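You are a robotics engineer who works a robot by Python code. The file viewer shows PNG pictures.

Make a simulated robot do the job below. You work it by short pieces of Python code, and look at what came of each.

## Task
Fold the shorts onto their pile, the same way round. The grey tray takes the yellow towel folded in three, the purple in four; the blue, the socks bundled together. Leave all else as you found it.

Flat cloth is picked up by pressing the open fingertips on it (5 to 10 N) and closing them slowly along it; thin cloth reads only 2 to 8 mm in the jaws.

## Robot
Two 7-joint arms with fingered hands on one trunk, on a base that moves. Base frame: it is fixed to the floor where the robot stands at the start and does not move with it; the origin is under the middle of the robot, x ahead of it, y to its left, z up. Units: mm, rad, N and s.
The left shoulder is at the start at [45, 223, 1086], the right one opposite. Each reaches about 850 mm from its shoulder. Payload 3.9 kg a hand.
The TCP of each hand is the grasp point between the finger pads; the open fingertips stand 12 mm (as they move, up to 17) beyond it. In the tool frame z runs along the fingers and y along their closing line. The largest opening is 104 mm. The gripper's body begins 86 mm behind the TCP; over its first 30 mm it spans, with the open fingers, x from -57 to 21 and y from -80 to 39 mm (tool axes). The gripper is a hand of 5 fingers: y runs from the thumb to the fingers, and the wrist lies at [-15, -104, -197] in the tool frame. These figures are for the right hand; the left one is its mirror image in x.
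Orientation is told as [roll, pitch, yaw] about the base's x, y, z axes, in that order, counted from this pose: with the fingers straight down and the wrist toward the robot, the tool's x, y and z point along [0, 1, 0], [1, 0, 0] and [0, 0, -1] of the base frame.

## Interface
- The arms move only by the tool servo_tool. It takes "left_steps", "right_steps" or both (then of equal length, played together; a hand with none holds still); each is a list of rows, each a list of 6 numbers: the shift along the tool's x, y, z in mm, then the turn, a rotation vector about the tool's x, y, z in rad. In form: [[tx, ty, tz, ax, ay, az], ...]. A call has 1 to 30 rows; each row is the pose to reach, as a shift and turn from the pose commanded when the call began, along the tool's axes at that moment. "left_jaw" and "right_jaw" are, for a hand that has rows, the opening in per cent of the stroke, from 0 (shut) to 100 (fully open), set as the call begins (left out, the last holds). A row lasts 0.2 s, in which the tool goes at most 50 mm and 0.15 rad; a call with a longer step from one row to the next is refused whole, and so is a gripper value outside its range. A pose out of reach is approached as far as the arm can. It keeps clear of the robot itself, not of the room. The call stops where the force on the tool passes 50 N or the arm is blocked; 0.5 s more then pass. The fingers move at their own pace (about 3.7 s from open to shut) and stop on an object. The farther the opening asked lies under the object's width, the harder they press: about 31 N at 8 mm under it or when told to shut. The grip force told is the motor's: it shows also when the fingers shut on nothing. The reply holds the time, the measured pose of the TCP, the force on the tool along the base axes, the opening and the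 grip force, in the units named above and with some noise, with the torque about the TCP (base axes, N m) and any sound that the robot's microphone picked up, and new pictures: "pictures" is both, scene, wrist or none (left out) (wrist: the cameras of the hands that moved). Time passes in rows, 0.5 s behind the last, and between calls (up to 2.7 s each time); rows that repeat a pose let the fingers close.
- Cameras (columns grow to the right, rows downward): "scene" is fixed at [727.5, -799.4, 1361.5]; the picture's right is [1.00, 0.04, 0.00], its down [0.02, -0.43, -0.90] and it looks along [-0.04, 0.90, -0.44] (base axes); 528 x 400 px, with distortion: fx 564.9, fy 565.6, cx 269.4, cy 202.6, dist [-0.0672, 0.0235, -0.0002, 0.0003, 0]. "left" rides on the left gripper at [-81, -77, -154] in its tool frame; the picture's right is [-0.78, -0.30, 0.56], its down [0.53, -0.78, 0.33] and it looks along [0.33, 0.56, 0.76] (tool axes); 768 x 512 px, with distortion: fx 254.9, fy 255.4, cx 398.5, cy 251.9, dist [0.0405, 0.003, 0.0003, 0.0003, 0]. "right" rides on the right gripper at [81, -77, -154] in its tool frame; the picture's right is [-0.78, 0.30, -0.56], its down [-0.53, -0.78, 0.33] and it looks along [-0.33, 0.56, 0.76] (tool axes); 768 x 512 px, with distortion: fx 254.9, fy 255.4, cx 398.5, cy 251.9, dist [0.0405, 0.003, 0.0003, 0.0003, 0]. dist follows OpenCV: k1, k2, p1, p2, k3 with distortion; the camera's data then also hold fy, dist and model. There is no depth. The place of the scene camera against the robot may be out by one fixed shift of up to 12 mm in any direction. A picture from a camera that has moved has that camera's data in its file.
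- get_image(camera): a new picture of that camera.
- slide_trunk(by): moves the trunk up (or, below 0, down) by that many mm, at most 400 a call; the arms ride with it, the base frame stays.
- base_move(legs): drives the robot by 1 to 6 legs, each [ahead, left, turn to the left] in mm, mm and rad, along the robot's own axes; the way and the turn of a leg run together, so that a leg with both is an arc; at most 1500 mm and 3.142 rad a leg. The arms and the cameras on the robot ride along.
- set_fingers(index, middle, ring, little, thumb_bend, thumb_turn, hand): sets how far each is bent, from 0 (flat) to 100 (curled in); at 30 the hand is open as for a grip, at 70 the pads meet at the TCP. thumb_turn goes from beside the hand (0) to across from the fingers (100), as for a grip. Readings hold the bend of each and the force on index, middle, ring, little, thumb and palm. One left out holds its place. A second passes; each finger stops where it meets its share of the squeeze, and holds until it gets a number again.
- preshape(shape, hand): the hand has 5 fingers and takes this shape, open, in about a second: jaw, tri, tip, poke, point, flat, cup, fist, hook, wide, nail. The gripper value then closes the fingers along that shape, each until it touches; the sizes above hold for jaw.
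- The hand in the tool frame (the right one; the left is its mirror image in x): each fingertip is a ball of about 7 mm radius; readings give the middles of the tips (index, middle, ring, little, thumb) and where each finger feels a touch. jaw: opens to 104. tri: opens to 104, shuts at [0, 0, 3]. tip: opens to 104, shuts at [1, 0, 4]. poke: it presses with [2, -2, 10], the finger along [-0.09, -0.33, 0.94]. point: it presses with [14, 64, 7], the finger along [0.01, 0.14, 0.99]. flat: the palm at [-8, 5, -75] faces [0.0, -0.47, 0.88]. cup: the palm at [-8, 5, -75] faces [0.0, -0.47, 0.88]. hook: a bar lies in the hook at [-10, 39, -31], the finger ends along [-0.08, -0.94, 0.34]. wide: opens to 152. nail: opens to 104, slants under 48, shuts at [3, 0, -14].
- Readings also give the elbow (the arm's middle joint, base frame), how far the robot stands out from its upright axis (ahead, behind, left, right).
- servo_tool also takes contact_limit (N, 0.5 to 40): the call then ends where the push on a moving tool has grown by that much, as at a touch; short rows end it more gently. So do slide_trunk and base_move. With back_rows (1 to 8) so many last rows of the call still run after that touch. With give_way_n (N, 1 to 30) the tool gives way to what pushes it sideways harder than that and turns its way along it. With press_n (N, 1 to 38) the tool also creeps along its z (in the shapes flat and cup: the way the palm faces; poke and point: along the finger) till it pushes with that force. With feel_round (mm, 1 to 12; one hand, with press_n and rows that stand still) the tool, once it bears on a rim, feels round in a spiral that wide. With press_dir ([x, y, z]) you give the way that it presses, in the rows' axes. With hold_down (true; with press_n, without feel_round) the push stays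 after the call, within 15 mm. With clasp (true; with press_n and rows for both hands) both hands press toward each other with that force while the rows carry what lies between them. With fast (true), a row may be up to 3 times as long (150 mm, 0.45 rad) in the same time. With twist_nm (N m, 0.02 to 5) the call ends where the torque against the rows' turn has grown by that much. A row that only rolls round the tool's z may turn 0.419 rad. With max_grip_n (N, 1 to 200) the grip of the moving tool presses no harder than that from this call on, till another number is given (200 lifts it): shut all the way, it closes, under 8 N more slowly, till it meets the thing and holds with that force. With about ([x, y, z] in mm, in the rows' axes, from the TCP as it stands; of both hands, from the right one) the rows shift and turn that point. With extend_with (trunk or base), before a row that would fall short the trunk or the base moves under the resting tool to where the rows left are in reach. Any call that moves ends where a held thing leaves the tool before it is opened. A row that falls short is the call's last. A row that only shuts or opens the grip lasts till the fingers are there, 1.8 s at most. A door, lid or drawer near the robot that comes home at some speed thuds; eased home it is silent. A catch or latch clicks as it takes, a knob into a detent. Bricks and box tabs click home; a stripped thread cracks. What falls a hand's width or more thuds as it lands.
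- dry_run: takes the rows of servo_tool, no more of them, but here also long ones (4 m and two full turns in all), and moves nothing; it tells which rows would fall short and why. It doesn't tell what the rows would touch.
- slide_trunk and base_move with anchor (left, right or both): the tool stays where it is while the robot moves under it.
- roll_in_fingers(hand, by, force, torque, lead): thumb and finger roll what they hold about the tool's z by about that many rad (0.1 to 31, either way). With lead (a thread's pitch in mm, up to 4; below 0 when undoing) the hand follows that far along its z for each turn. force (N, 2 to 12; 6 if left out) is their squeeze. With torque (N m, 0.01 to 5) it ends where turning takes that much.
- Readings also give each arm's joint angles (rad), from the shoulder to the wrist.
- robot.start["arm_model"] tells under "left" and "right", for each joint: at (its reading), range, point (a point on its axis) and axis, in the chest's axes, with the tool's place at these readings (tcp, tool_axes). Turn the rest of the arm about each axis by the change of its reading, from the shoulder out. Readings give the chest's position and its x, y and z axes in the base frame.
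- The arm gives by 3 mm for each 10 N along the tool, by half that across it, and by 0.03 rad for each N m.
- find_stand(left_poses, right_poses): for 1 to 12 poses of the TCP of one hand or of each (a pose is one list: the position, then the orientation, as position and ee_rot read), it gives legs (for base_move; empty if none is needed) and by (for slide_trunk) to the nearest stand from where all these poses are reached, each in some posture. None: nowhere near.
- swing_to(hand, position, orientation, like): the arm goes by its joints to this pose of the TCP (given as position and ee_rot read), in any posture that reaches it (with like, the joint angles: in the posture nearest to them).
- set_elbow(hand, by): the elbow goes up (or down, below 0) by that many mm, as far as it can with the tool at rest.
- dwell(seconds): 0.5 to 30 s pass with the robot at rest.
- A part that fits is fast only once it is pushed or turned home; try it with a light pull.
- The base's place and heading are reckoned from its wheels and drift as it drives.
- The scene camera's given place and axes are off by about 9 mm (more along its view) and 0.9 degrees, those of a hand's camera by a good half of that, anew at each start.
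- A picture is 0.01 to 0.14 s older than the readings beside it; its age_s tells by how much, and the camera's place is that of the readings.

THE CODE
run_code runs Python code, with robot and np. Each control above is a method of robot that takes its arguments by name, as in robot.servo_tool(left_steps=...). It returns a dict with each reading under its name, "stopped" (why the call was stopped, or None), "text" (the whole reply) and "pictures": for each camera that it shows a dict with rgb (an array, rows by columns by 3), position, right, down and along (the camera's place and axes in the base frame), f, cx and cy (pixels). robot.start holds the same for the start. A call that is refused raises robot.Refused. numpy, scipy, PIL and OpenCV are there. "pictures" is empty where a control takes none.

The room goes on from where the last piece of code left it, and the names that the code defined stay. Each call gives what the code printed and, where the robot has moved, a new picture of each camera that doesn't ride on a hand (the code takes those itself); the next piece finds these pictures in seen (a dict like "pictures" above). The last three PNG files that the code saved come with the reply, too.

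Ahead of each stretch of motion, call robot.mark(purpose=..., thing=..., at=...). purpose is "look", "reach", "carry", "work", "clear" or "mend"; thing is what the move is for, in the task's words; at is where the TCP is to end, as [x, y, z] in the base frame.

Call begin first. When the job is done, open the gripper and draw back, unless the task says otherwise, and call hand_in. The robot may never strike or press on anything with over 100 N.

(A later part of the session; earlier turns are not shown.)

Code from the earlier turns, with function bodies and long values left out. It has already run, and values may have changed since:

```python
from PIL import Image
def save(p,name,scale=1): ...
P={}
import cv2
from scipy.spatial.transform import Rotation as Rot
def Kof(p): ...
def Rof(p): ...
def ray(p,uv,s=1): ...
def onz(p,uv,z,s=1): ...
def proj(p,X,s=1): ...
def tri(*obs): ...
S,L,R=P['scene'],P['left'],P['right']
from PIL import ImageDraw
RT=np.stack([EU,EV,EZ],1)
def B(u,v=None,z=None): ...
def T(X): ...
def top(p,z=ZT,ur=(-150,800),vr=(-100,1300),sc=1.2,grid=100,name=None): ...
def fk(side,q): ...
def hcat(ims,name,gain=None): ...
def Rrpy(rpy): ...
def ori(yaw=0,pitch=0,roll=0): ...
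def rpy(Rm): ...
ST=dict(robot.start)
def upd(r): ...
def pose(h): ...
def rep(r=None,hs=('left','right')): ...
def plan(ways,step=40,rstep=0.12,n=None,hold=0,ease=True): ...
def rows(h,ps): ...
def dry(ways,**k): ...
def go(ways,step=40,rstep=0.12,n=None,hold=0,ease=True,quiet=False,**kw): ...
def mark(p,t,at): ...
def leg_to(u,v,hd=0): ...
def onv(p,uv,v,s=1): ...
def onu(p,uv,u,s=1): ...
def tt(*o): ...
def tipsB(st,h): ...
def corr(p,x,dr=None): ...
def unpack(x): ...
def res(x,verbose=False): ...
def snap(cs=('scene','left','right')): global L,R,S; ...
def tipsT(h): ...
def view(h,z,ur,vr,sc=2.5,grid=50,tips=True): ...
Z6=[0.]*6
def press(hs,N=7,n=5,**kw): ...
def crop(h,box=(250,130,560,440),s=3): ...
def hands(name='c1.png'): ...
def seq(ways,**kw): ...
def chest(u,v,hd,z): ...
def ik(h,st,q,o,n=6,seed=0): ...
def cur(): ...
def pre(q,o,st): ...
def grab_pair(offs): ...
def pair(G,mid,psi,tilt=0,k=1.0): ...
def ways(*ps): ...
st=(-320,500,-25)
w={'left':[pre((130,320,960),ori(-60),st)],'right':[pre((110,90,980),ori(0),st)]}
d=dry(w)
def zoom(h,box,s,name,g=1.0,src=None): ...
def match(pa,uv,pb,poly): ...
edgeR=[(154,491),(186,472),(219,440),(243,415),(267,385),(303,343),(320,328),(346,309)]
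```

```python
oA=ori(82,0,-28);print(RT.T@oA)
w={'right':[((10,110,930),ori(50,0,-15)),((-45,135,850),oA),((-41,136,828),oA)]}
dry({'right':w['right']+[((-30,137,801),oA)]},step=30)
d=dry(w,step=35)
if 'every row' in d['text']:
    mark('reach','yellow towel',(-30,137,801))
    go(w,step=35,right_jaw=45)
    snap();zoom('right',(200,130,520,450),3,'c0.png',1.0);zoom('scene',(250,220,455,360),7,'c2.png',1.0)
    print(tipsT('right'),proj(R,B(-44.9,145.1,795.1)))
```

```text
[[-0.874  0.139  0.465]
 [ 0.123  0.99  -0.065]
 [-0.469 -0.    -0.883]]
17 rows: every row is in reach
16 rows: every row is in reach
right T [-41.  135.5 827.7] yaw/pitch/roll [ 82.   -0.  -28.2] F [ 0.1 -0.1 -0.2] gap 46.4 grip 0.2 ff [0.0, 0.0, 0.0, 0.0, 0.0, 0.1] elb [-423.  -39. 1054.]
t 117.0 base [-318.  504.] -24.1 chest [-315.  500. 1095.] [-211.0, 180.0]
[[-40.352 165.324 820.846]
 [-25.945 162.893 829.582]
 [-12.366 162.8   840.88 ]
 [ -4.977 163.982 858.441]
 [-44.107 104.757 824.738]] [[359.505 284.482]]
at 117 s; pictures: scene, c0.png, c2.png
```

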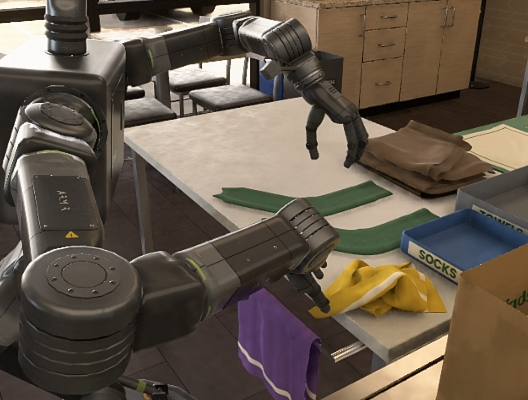

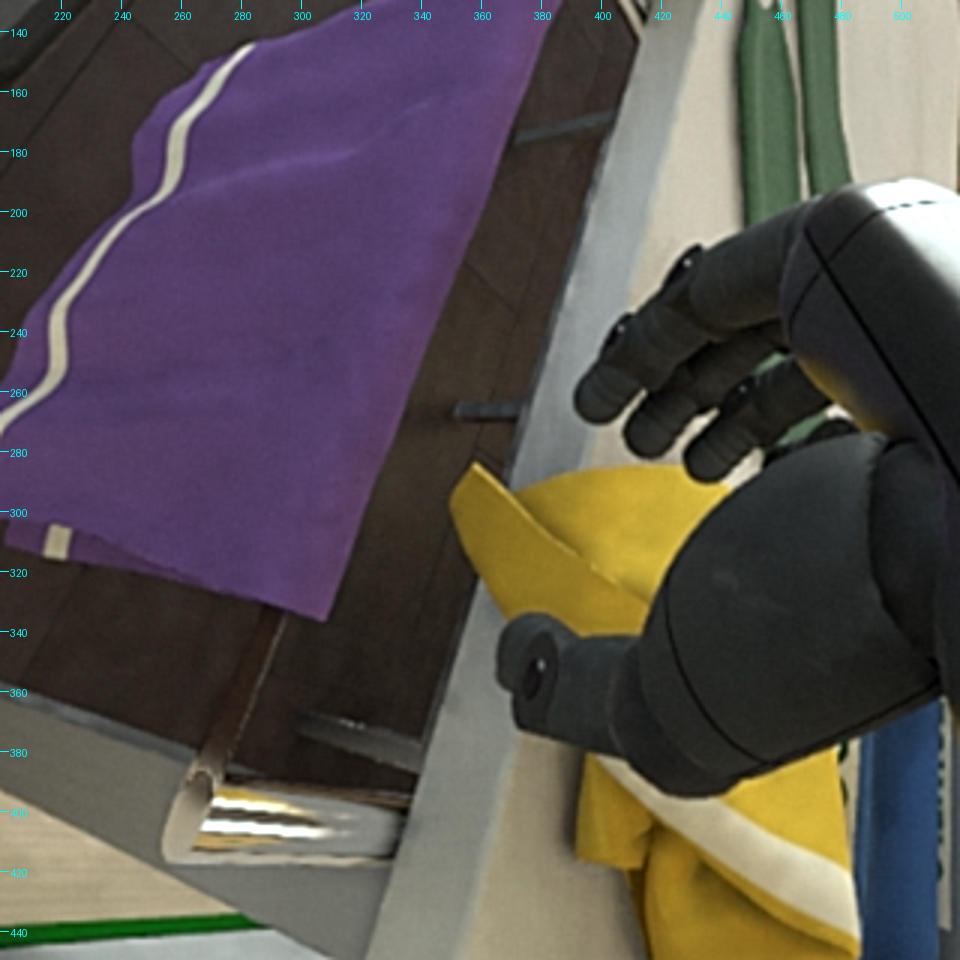

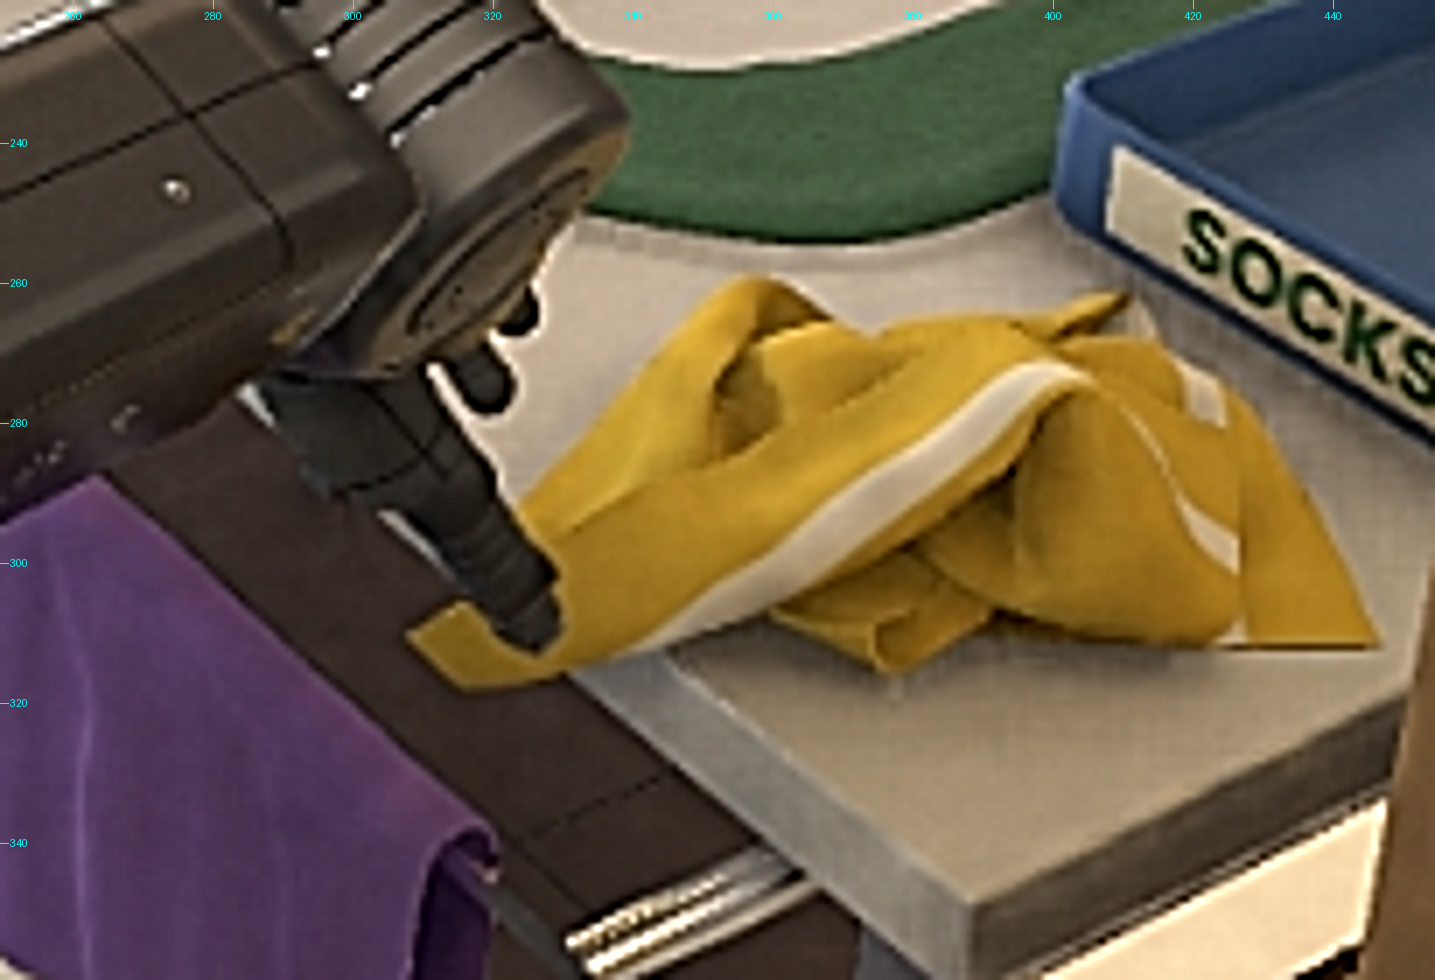

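```python
r=go({'right':[((-28,134,802),oA)]},step=9)
r=upd(robot.servo_tool(right_steps=[Z6]*8,right_jaw=0));rep(r,('right',))
snap();zoom('right',(200,130,520,450),3,'c0.png',1.0)
print(ST['right_fingertips'])
```

```text
right T [-28.  134.6 803.2] yaw/pitch/roll [ 82.    0.1 -28.2] F [-1.8  0.7  3.6] gap 46.4 grip 0.0 ff [0.0, 4.5, 0.1, 0.1, 0.0, 0.1] elb [-408.  -40. 1042.]
t 118.6 base [-318.  504.] -24.1 chest [-316.  501. 1095.] [-211.0, 180.0]
right T [-27.5 134.1 801.8] yaw/pitch/roll [ 81.9  -0.  -28.2] F [ 0.3 -0.1 -0.1] gap 0.0 grip 31.0 ff [0.1, 0.0, 0.0, 0.1, 0.0, 0.0] elb [-408.  -40. 1042.]
t 122.6 base [-318.  504.] -24.1 chest [-315.  500. 1095.] [-211.0, 180.0]
[[5.6, 2.9, 4.0], [-10.7, 0.7, 4.1], [-28.2, -1.6, 0.9], [-42.0, 2.0, -12.3], [0.2, -5.0, 2.8]]
at 123 s; pictures: scene, c0.png
```

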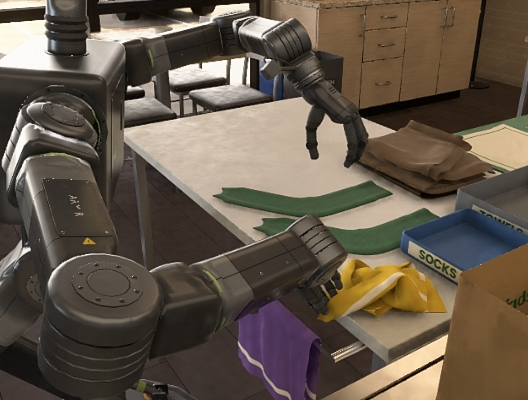

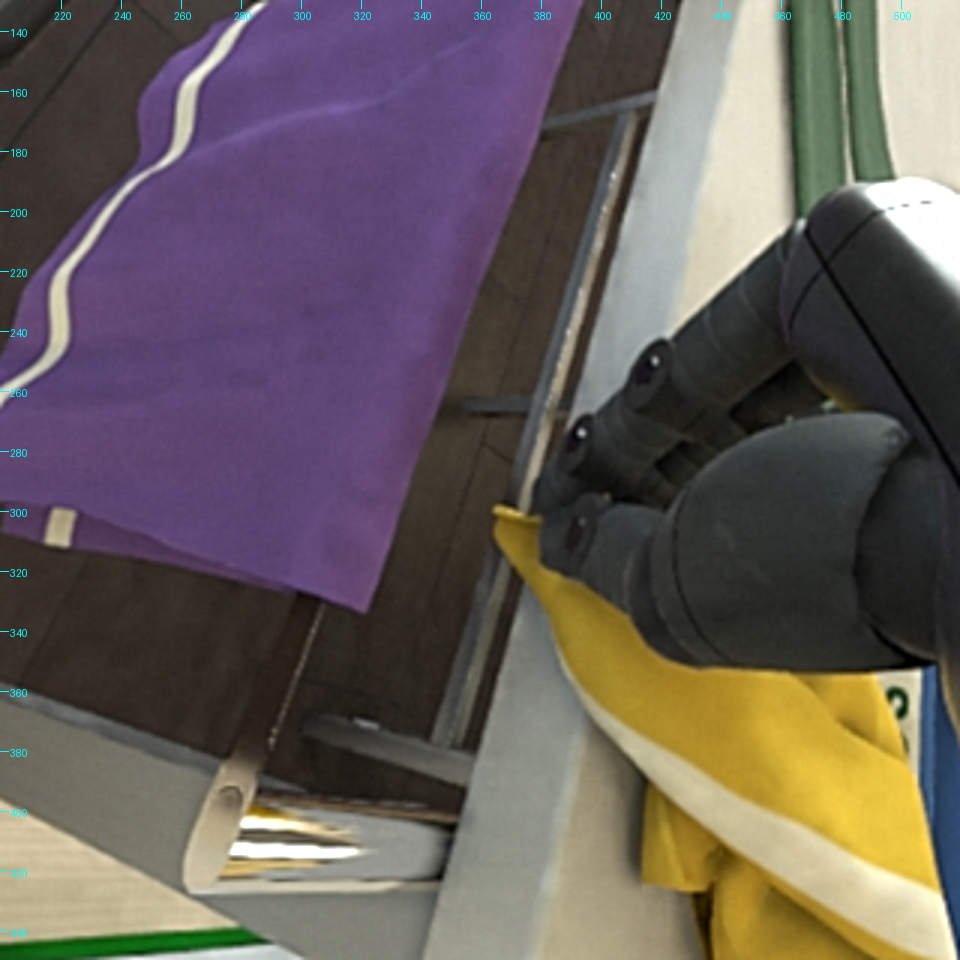

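```python
w={'right':[((-20,134,860),oA),((50,135,1000),ori(70,5,-15)),((85,140,1150),ori(55,15,-5)),((90,145,1270),ori(45,25,0))],
   'left':[((125,335,975),None),((125,380,1000),None),((130,420,1030),None),((135,450,1050),ori(-65,15))]}
d=dry(w,step=35)
if 'every row' in d['text']:
    mark('work','yellow towel',(90,145,1270))
    go(w,step=35)
    snap();save(S,'s.png',3);hcat([Image.fromarray(L['rgb']),Image.fromarray(R['rgb'])],'c1.png',0.8)
```

```text
16 rows: every row is in reach
right T [  93.2  145.2 1269. ] yaw/pitch/roll [45.1 24.7  0.1] F [ 1.   0.6 -0.6] gap 0.0 grip 31.1 ff [0.0, 0.0, 0.0, 0.0, 0.0, 0.1] elb [-241.   -0. 1196.]
left T [ 135.4  451.1 1049.6] yaw/pitch/roll [-64.9  15.    0.1] F [ 0.3 -0.2  0. ] gap 51.5 grip 0.1 ff [0.0, 0.1, 0.1, 0.1, 0.1, 0.0] elb [  73.  885. 1122.]
t 127.1 base [-318.  504.] -24.1 chest [-315.  501. 1095.] [-211.0, 180.0]
at 128 s; pictures: scene, s.png, c1.png
```

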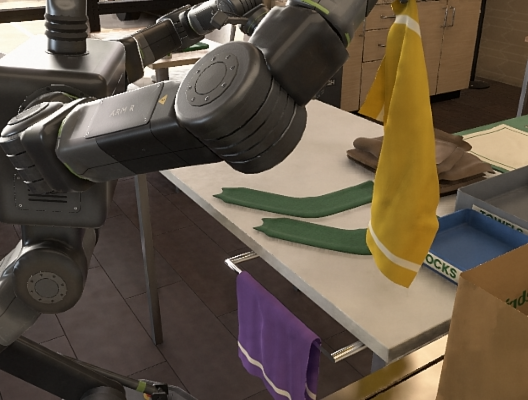

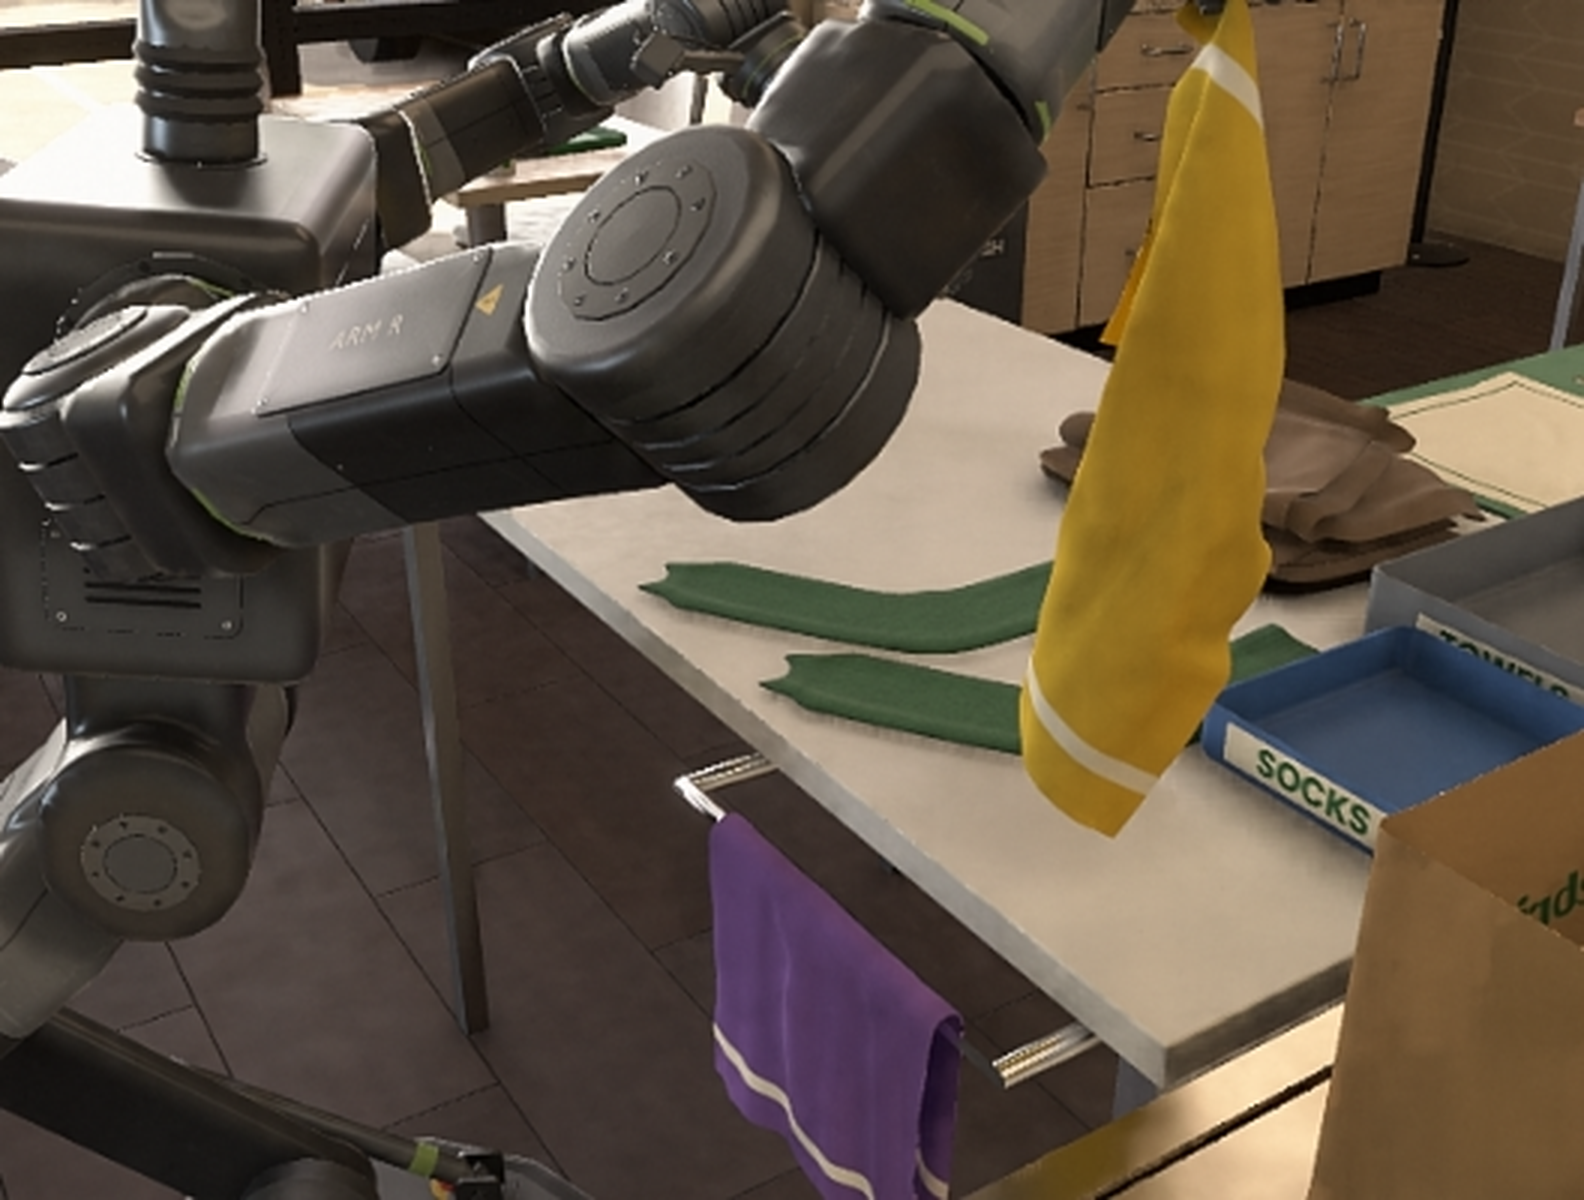

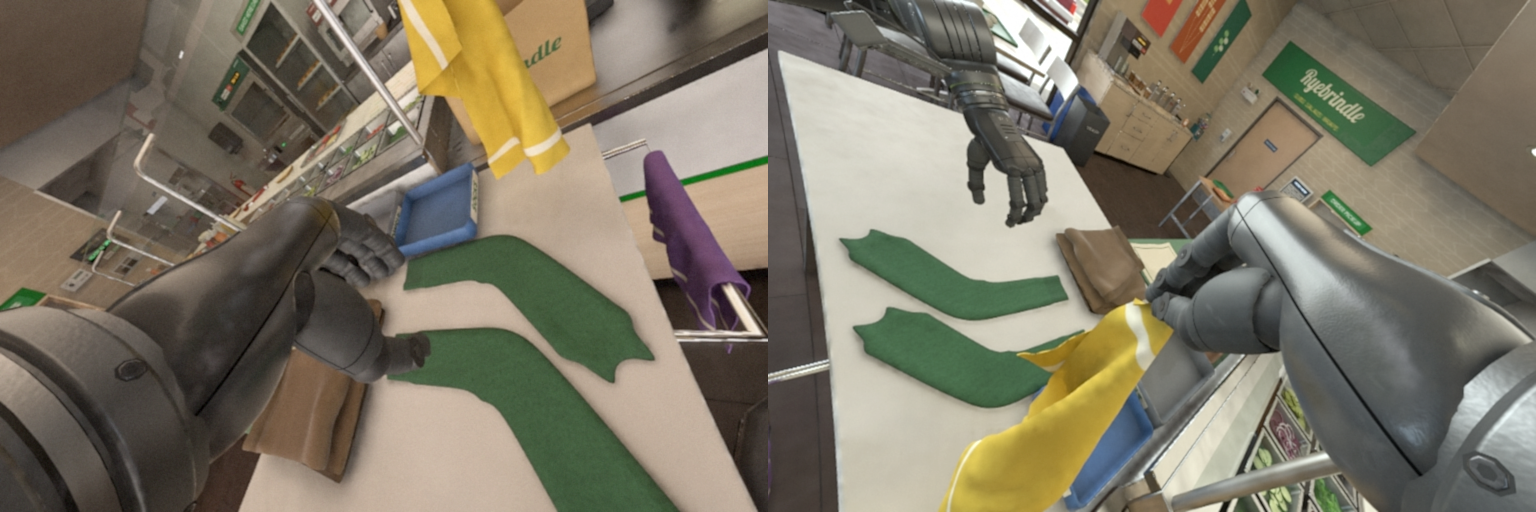

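```python
snap()
a=zoom('left',(385,0,585,190),5,None,1.1);b=zoom('right',(160,280,420,512),4,None,1.1);hcat([a,b],'c0.png')
zoom('scene',(340,0,450,140),7,'c2.png',1.0)
```

```text
at 131 s; pictures: c2.png
```

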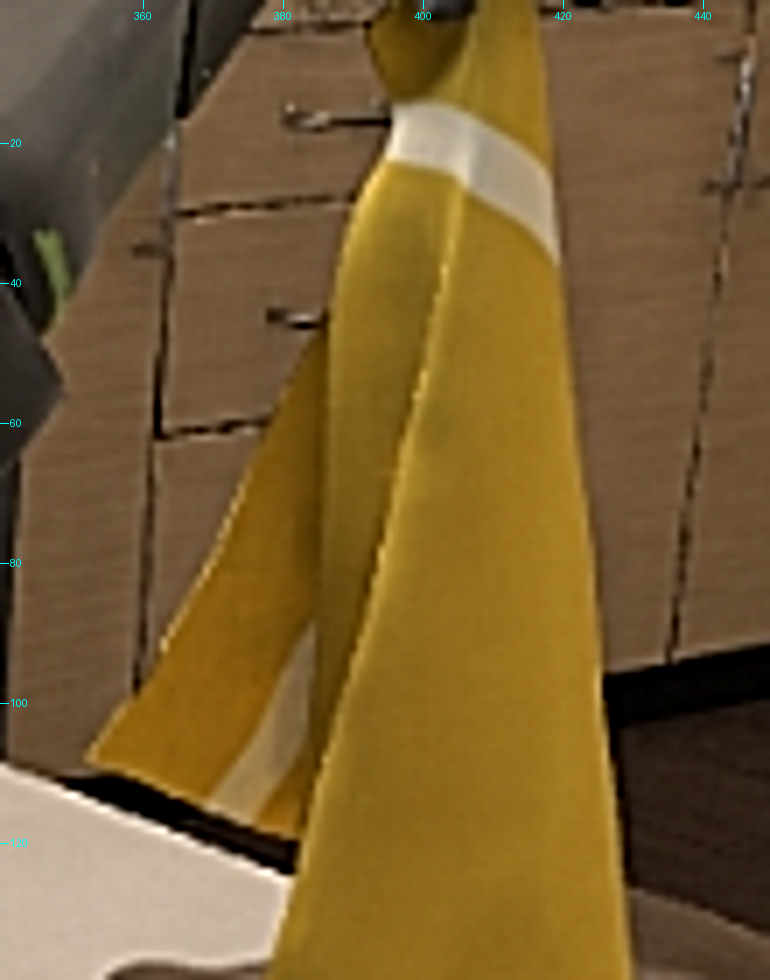

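```python
snap()
a=zoom('left',(385,0,575,190),5,None,1.1);b=zoom('right',(170,280,420,512),4,None,1.1);hcat([a,b],'c0.png')
zoom('scene',(340,0,450,140),7,'c2.png',1.0)
```

```text
at 135 s; pictures: c0.png, c2.png
```

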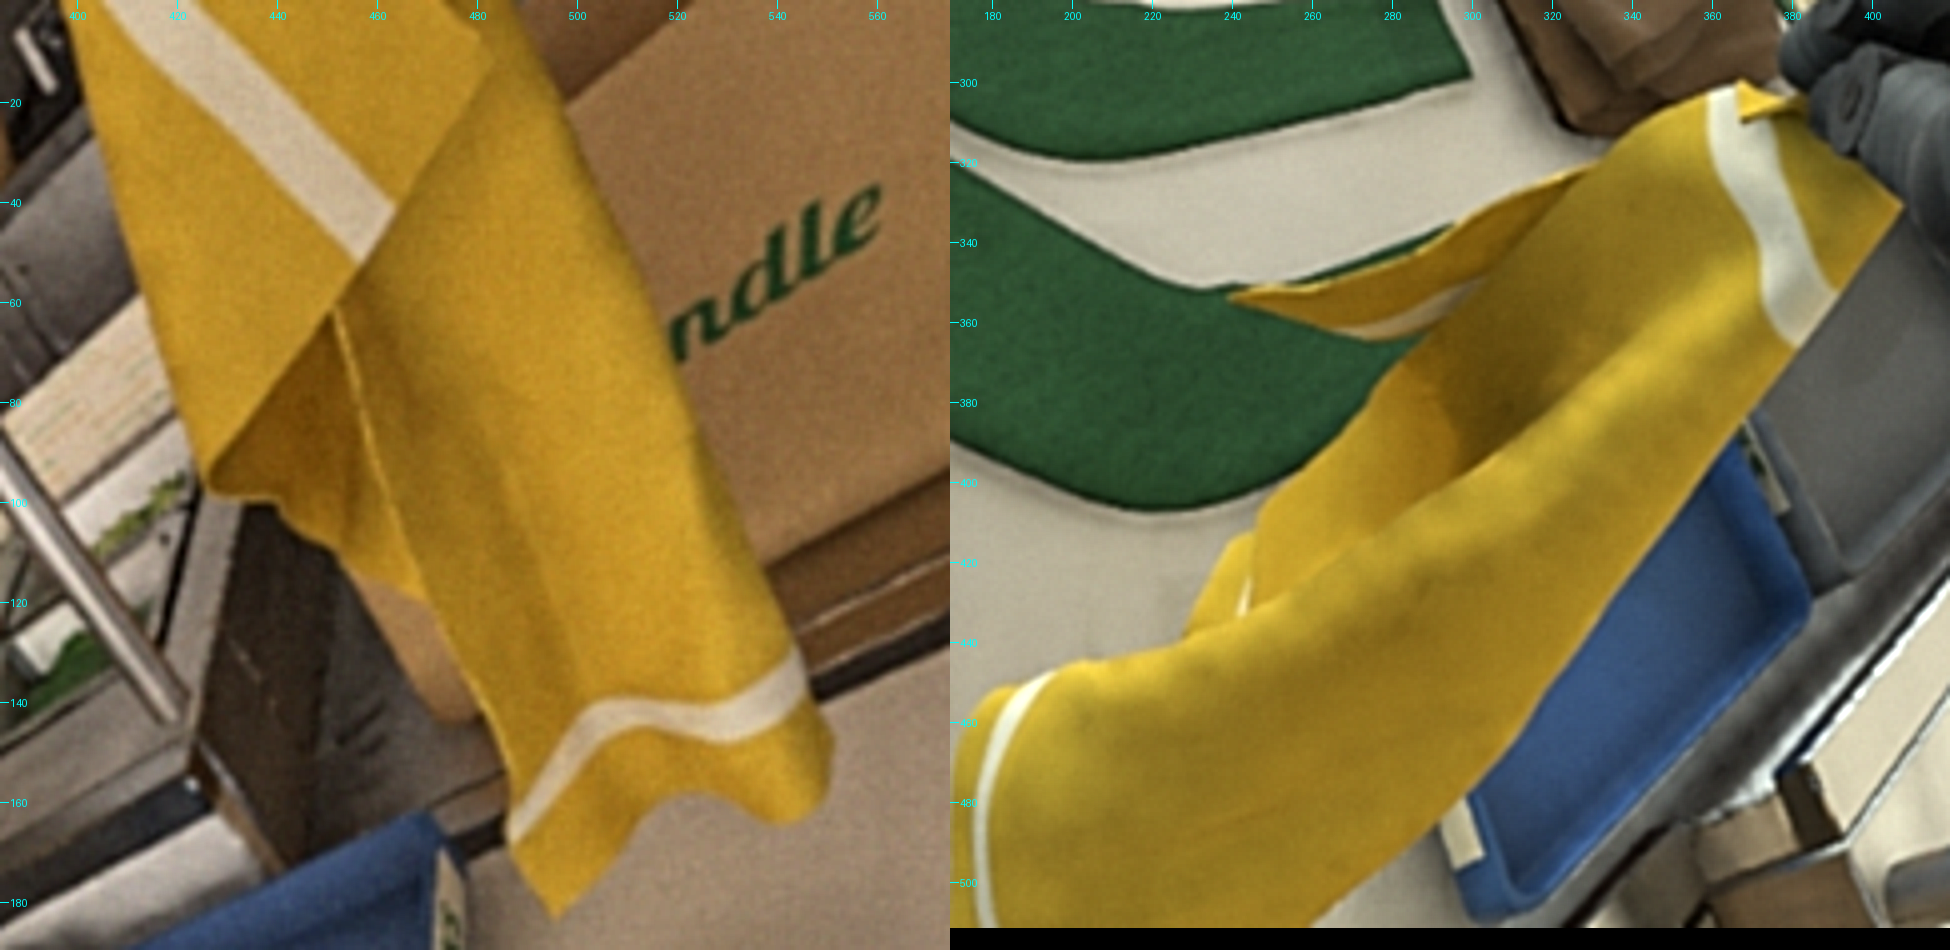

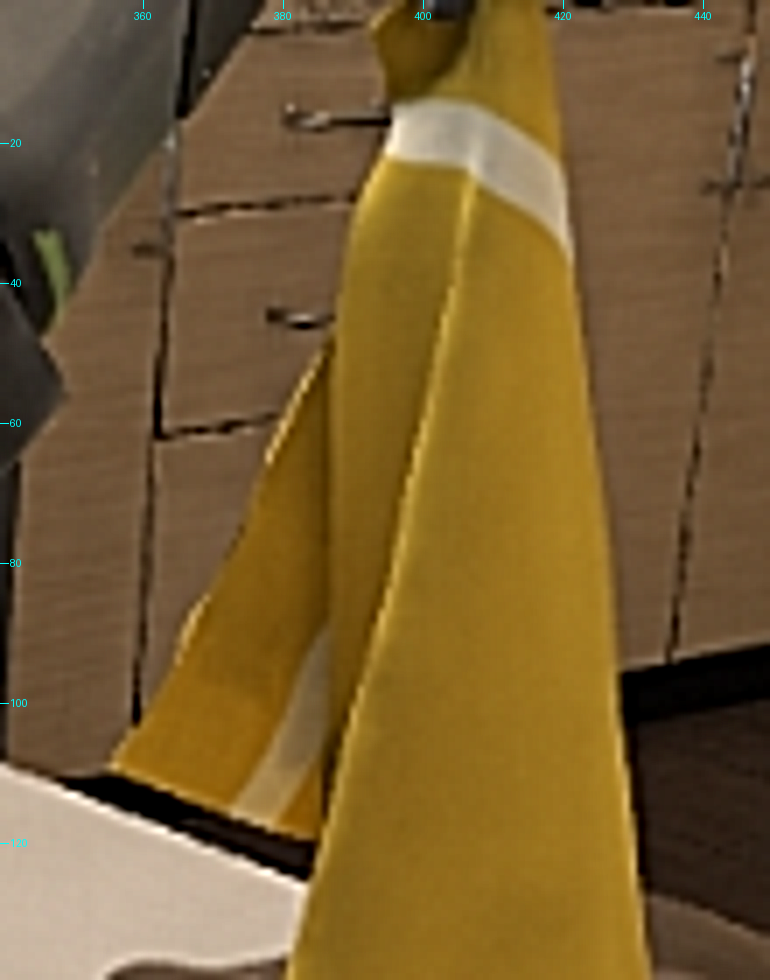

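```python
Bc,e=tt((S,(355.3,109),1),(L,(484,12),1),(R,(238.5,353.5),1));print('B',Bc,e,tt((L,(484,12),1),(R,(238.5,353.5),1)))
s1,e=tt((S,(375.5,116),1),(L,(461,46),1),(R,(270,363),1));print('stripe',s1,e,tt((L,(461,46),1),(R,(270,363),1)))
for q in [(367,88),(374,74),(385,51)]: print(match(S,q,R,[(238.5,353.5),(260,352),(285,343),(305,331),(328,322)]))
print('A pinch',T(pose('right')[0]))
print('D',tt((L,(496,183),1),(R,(228,438),1)))
```

```text
B [  64.7  195.7 1100.5] [5.7, 3.6, 4.5] (array([  62.2,  199.6, 1101.8]), [1.8, 1.8])
stripe [  95.3  180.7 1087.1] [5.0, 3.0, 3.9] (array([  92.8,  184.2, 1087.9]), [1.3, 1.3])
(array([  83.8,  185.4, 1132.3]), [0.1, 0.1])
(array([  92.3,  181.8, 1153.7]), [0.0, 0.0])
(array([ 101. ,  172.8, 1188.9]), [0.8, 0.8])
A pinch [  93.226  145.16  1269.   ]
D (array([125.8, 163.2, 877.5]), [10.3, 10.3])
at 135 s; pictures: none, as the robot has not moved
```

```python
st=(-300,860,0)
oB=ori(5,0,-65)
w={'right':[pre((210,770,1270),ori(-12,25),st)],'left':[pre((225,950,1135),oB,st)]}
print(w['left'][0][0],w['right'][0][0])
d=dry(w,step=25,rstep=0.08)
if 'every row' in d['text']:
    mark('carry','yellow towel',(210,770,1270))
    go(w,step=25,rstep=0.08,left_jaw=50)
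    r=upd(robot.base_move(legs=[leg_to(*st)]));rep(r)
```

```text
(np.float64(198.07626963116803), np.float64(371.94348332776735), np.float64(1135.0)) (np.float64(110.82485794627792), np.float64(213.79105318837998), np.float64(1270.0))
20 rows: every row is in reach
right T [ 110.4  213.8 1270.8] yaw/pitch/roll [-35.9  25.    0. ] F [ 0.3 -0.2 -0.4] gap 0.0 grip 30.8 ff [0.1, 0.0, 0.0, 0.1, 0.0, 0.0] elb [-236.   88. 1318.]
left T [ 198.3  371.8 1134.8] yaw/pitch/roll [-19.   -0.  -64.9] F [ 0.8 -0.8  1. ] gap 51.5 grip 0.1 ff [0.0, 0.0, 0.1, 0.0, 0.1, 0.1] elb [  92.  860. 1108.]
t 143.3 base [-318.  504.] -24.1 chest [-314.  502. 1095.] [-211.0, 180.0]
left T [ 227.1  949.8 1135.1] yaw/pitch/roll [  5.4  -0.1 -65.1] F [ 0.7 -0.1  0.9] gap 51.5 grip 0.1 ff [0.0, 0.1, 0.1, 0.0, 0.0, 0.0] elb [ -71. 1349. 1108.]
right T [ 212.5  769.8 1270.5] yaw/pitch/roll [-11.6  24.9  -0. ] F [ 0.3  0.  -0.6] gap 0.0 grip 30.4 ff [0.0, 0.0, 0.1, 0.0, 0.1, 0.0] elb [ -51.  512. 1318.]
t 146.3 base [-294.  853.] -0.1 chest [-293.  856. 1095.] [-211.0, 180.0]
at 147 s; pictures: scene
```

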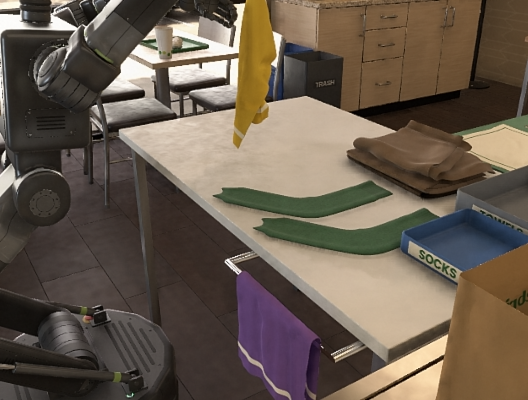

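```python
snap();save(S,'s.png',3);hcat([Image.fromarray(L['rgb']),Image.fromarray(R['rgb'])],'c1.png',0.8)
```

```text
at 148 s; pictures: s.png, c1.png
```

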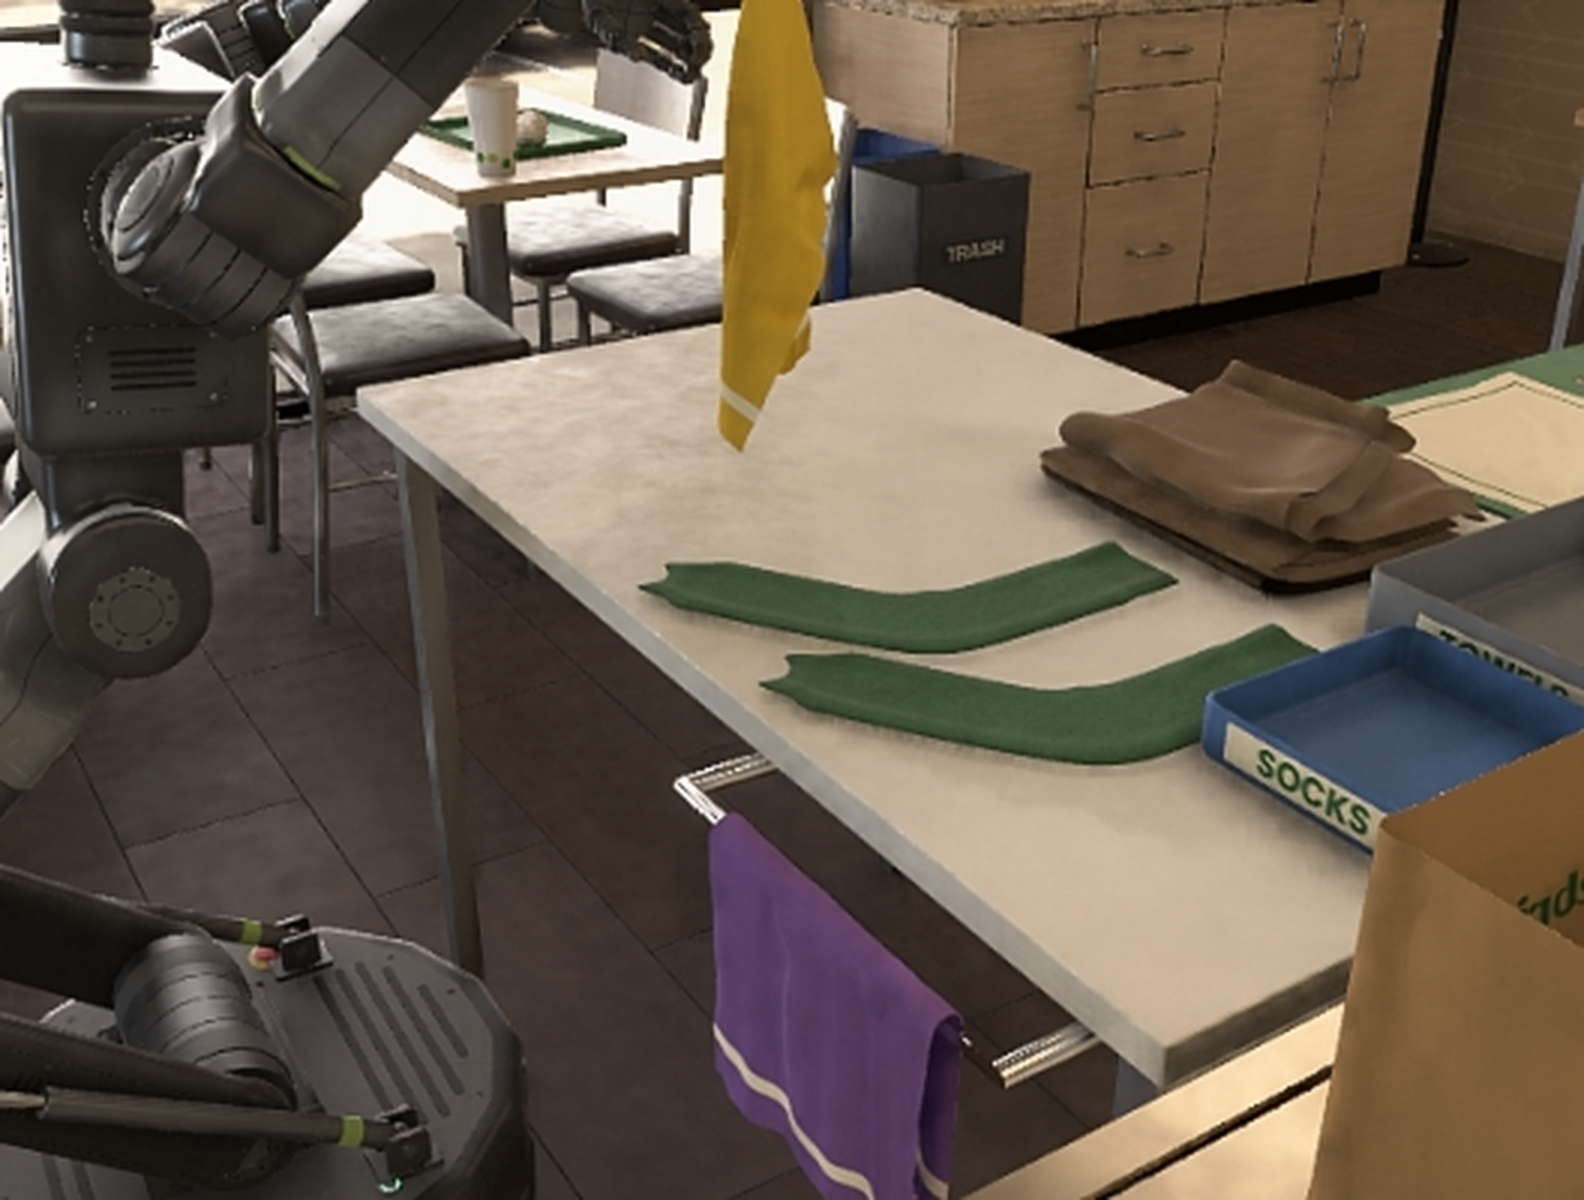

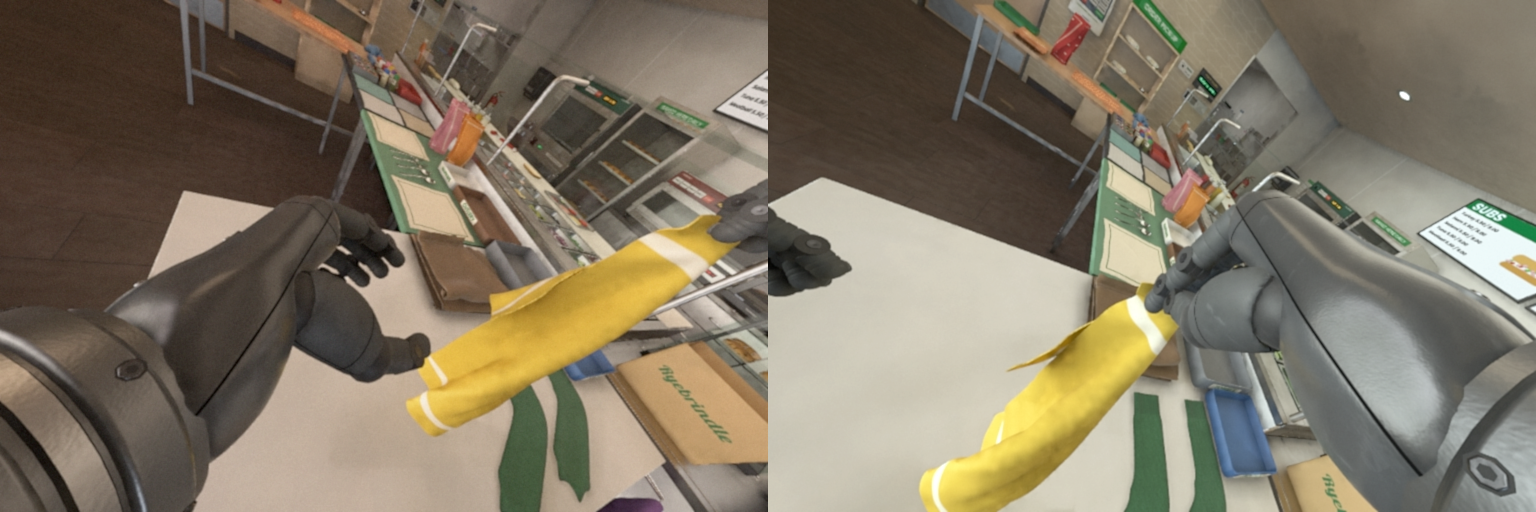

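```python
upd(robot.dwell(seconds=7))
snap()
a=zoom('left',(440,200,640,380),5,None,1.1);b=zoom('right',(200,280,390,460),5,None,1.1);hcat([a,b],'c0.png')
```

```text
at 158 s; pictures: scene, c0.png
```

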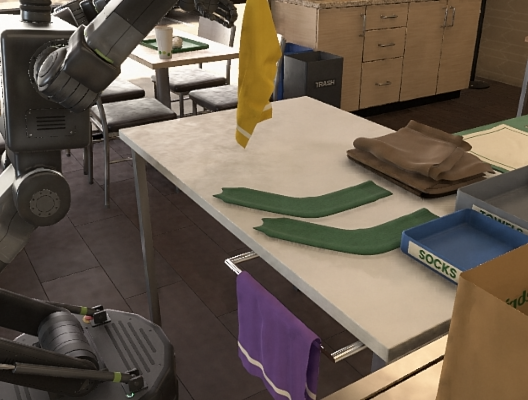

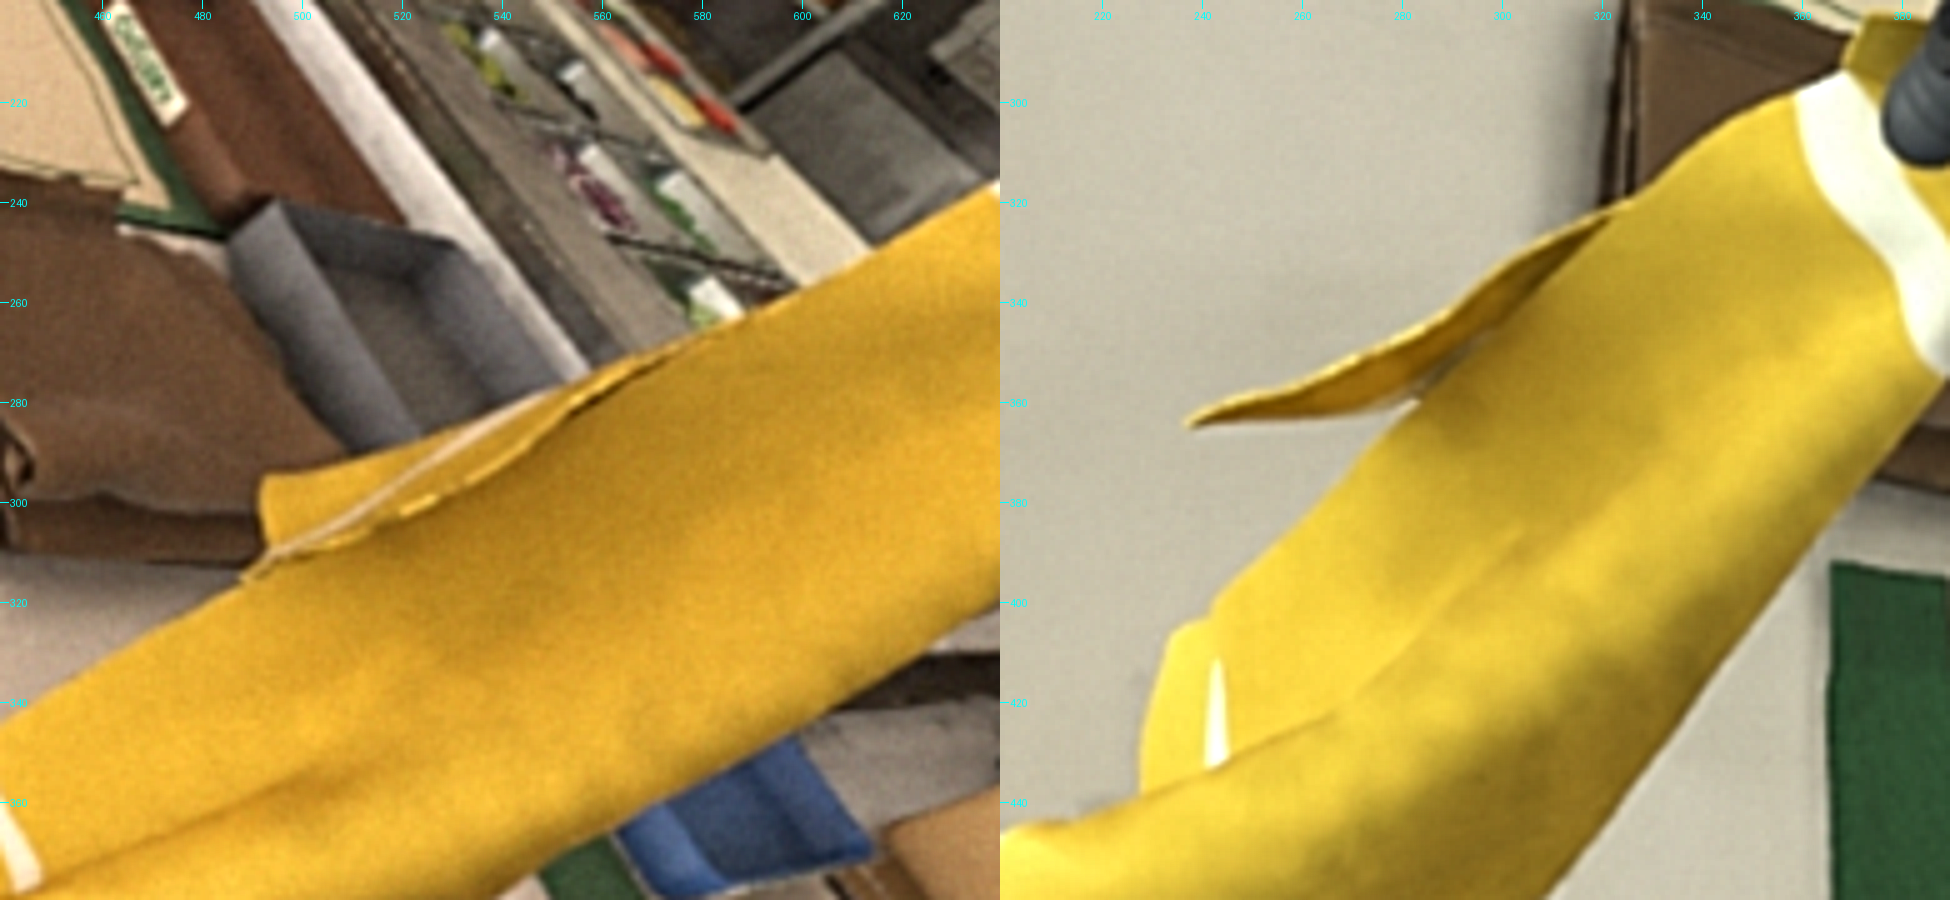

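```python
edgeL=[(488,316),(495,310),(503,309),(520,302),(540,291),(555,279),(575,269)]
for q in [(236.5,364.5),(255,357),(272,351),(290,341),(310,327)]: print(q,match(R,q,L,edgeL))
o,d=ray(R,(236.5,364.5));print([(T(o+d*t).round(),proj(L,o+d*t)[0].round()) for t in (270,285,300,315,330,345)])
Rz=Rot.from_euler('z',-56.7,degrees=True).as_matrix();print('pred',T(pose('right')[0])+Rz@(np.array([62.2,199.6,1101.8])-[93.2,145.2,1269]),ST['right_fingertips'])
```

```text
(236.5, 364.5) (array([ 234.4,  819.4, 1098.5]), [0.0, 0.0])
(255, 357) (array([ 234. ,  810.5, 1118.6]), [0.0, 0.0])
(272, 351) (array([ 234.8,  801.3, 1132.8]), [0.0, 0.0])
(290, 341) (array([ 236.7,  793.7, 1152. ]), [0.0, 0.0])
(310, 327) (array([ 239.4,  787.1, 1176. ]), [0.0, 0.0])
[(array([ 219.,  825., 1131.]), array([515., 314.])), (array([ 225.,  823., 1117.]), array([503., 315.])), (array([ 232.,  820., 1104.]), array([493., 315.])), (array([ 238.,  818., 1091.]), array([483., 316.])), (array([ 245.,  816., 1077.]), array([474., 316.])), (array([ 251.,  813., 1064.]), array([466., 317.]))]
pred [ 241.525  824.284 1103.1  ] [[5.8, -3.8, 1.7], [-12.0, 8.9, 8.1], [-28.2, -0.9, 0.5], [-42.0, 2.0, -12.3], [-3.1, 6.4, -0.8]]
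at 158 s; pictures: none, as the robot has not moved
```

```python
oB=ori(2,0,-65);zt=RT.T@oB[:,2];tg=np.array([239,796,1107.])
w={'left':[(tuple(tg-70*zt+[-2,0,-5]),oB),(tuple(tg),oB)]}
d=dry(w,step=20)
if 'every row' in d['text']:
    mark('reach','yellow towel',tg)
    go(w,step=20,left_jaw=36)
    snap(('left','right'))
    a=zoom('left',(330,170,570,400),4,None,1.0);b=zoom('right',(170,250,410,480),4,None,1.0);hcat([a,b],'c0.png')
```

```text
10 rows: every row is in reach
left T [ 239.2  796.3 1106.6] yaw/pitch/roll [  2.1   0.1 -65.1] F [1.  0.  0.9] gap 37.1 grip 0.1 ff [0.1, 0.0, 0.0, 0.1, 0.0, 0.0] elb [  23. 1252. 1101.]
t 161.4 base [-294.  853.] -0.1 chest [-292.  855. 1095.] [-211.0, 180.0]
at 161 s; pictures: scene, c0.png
```

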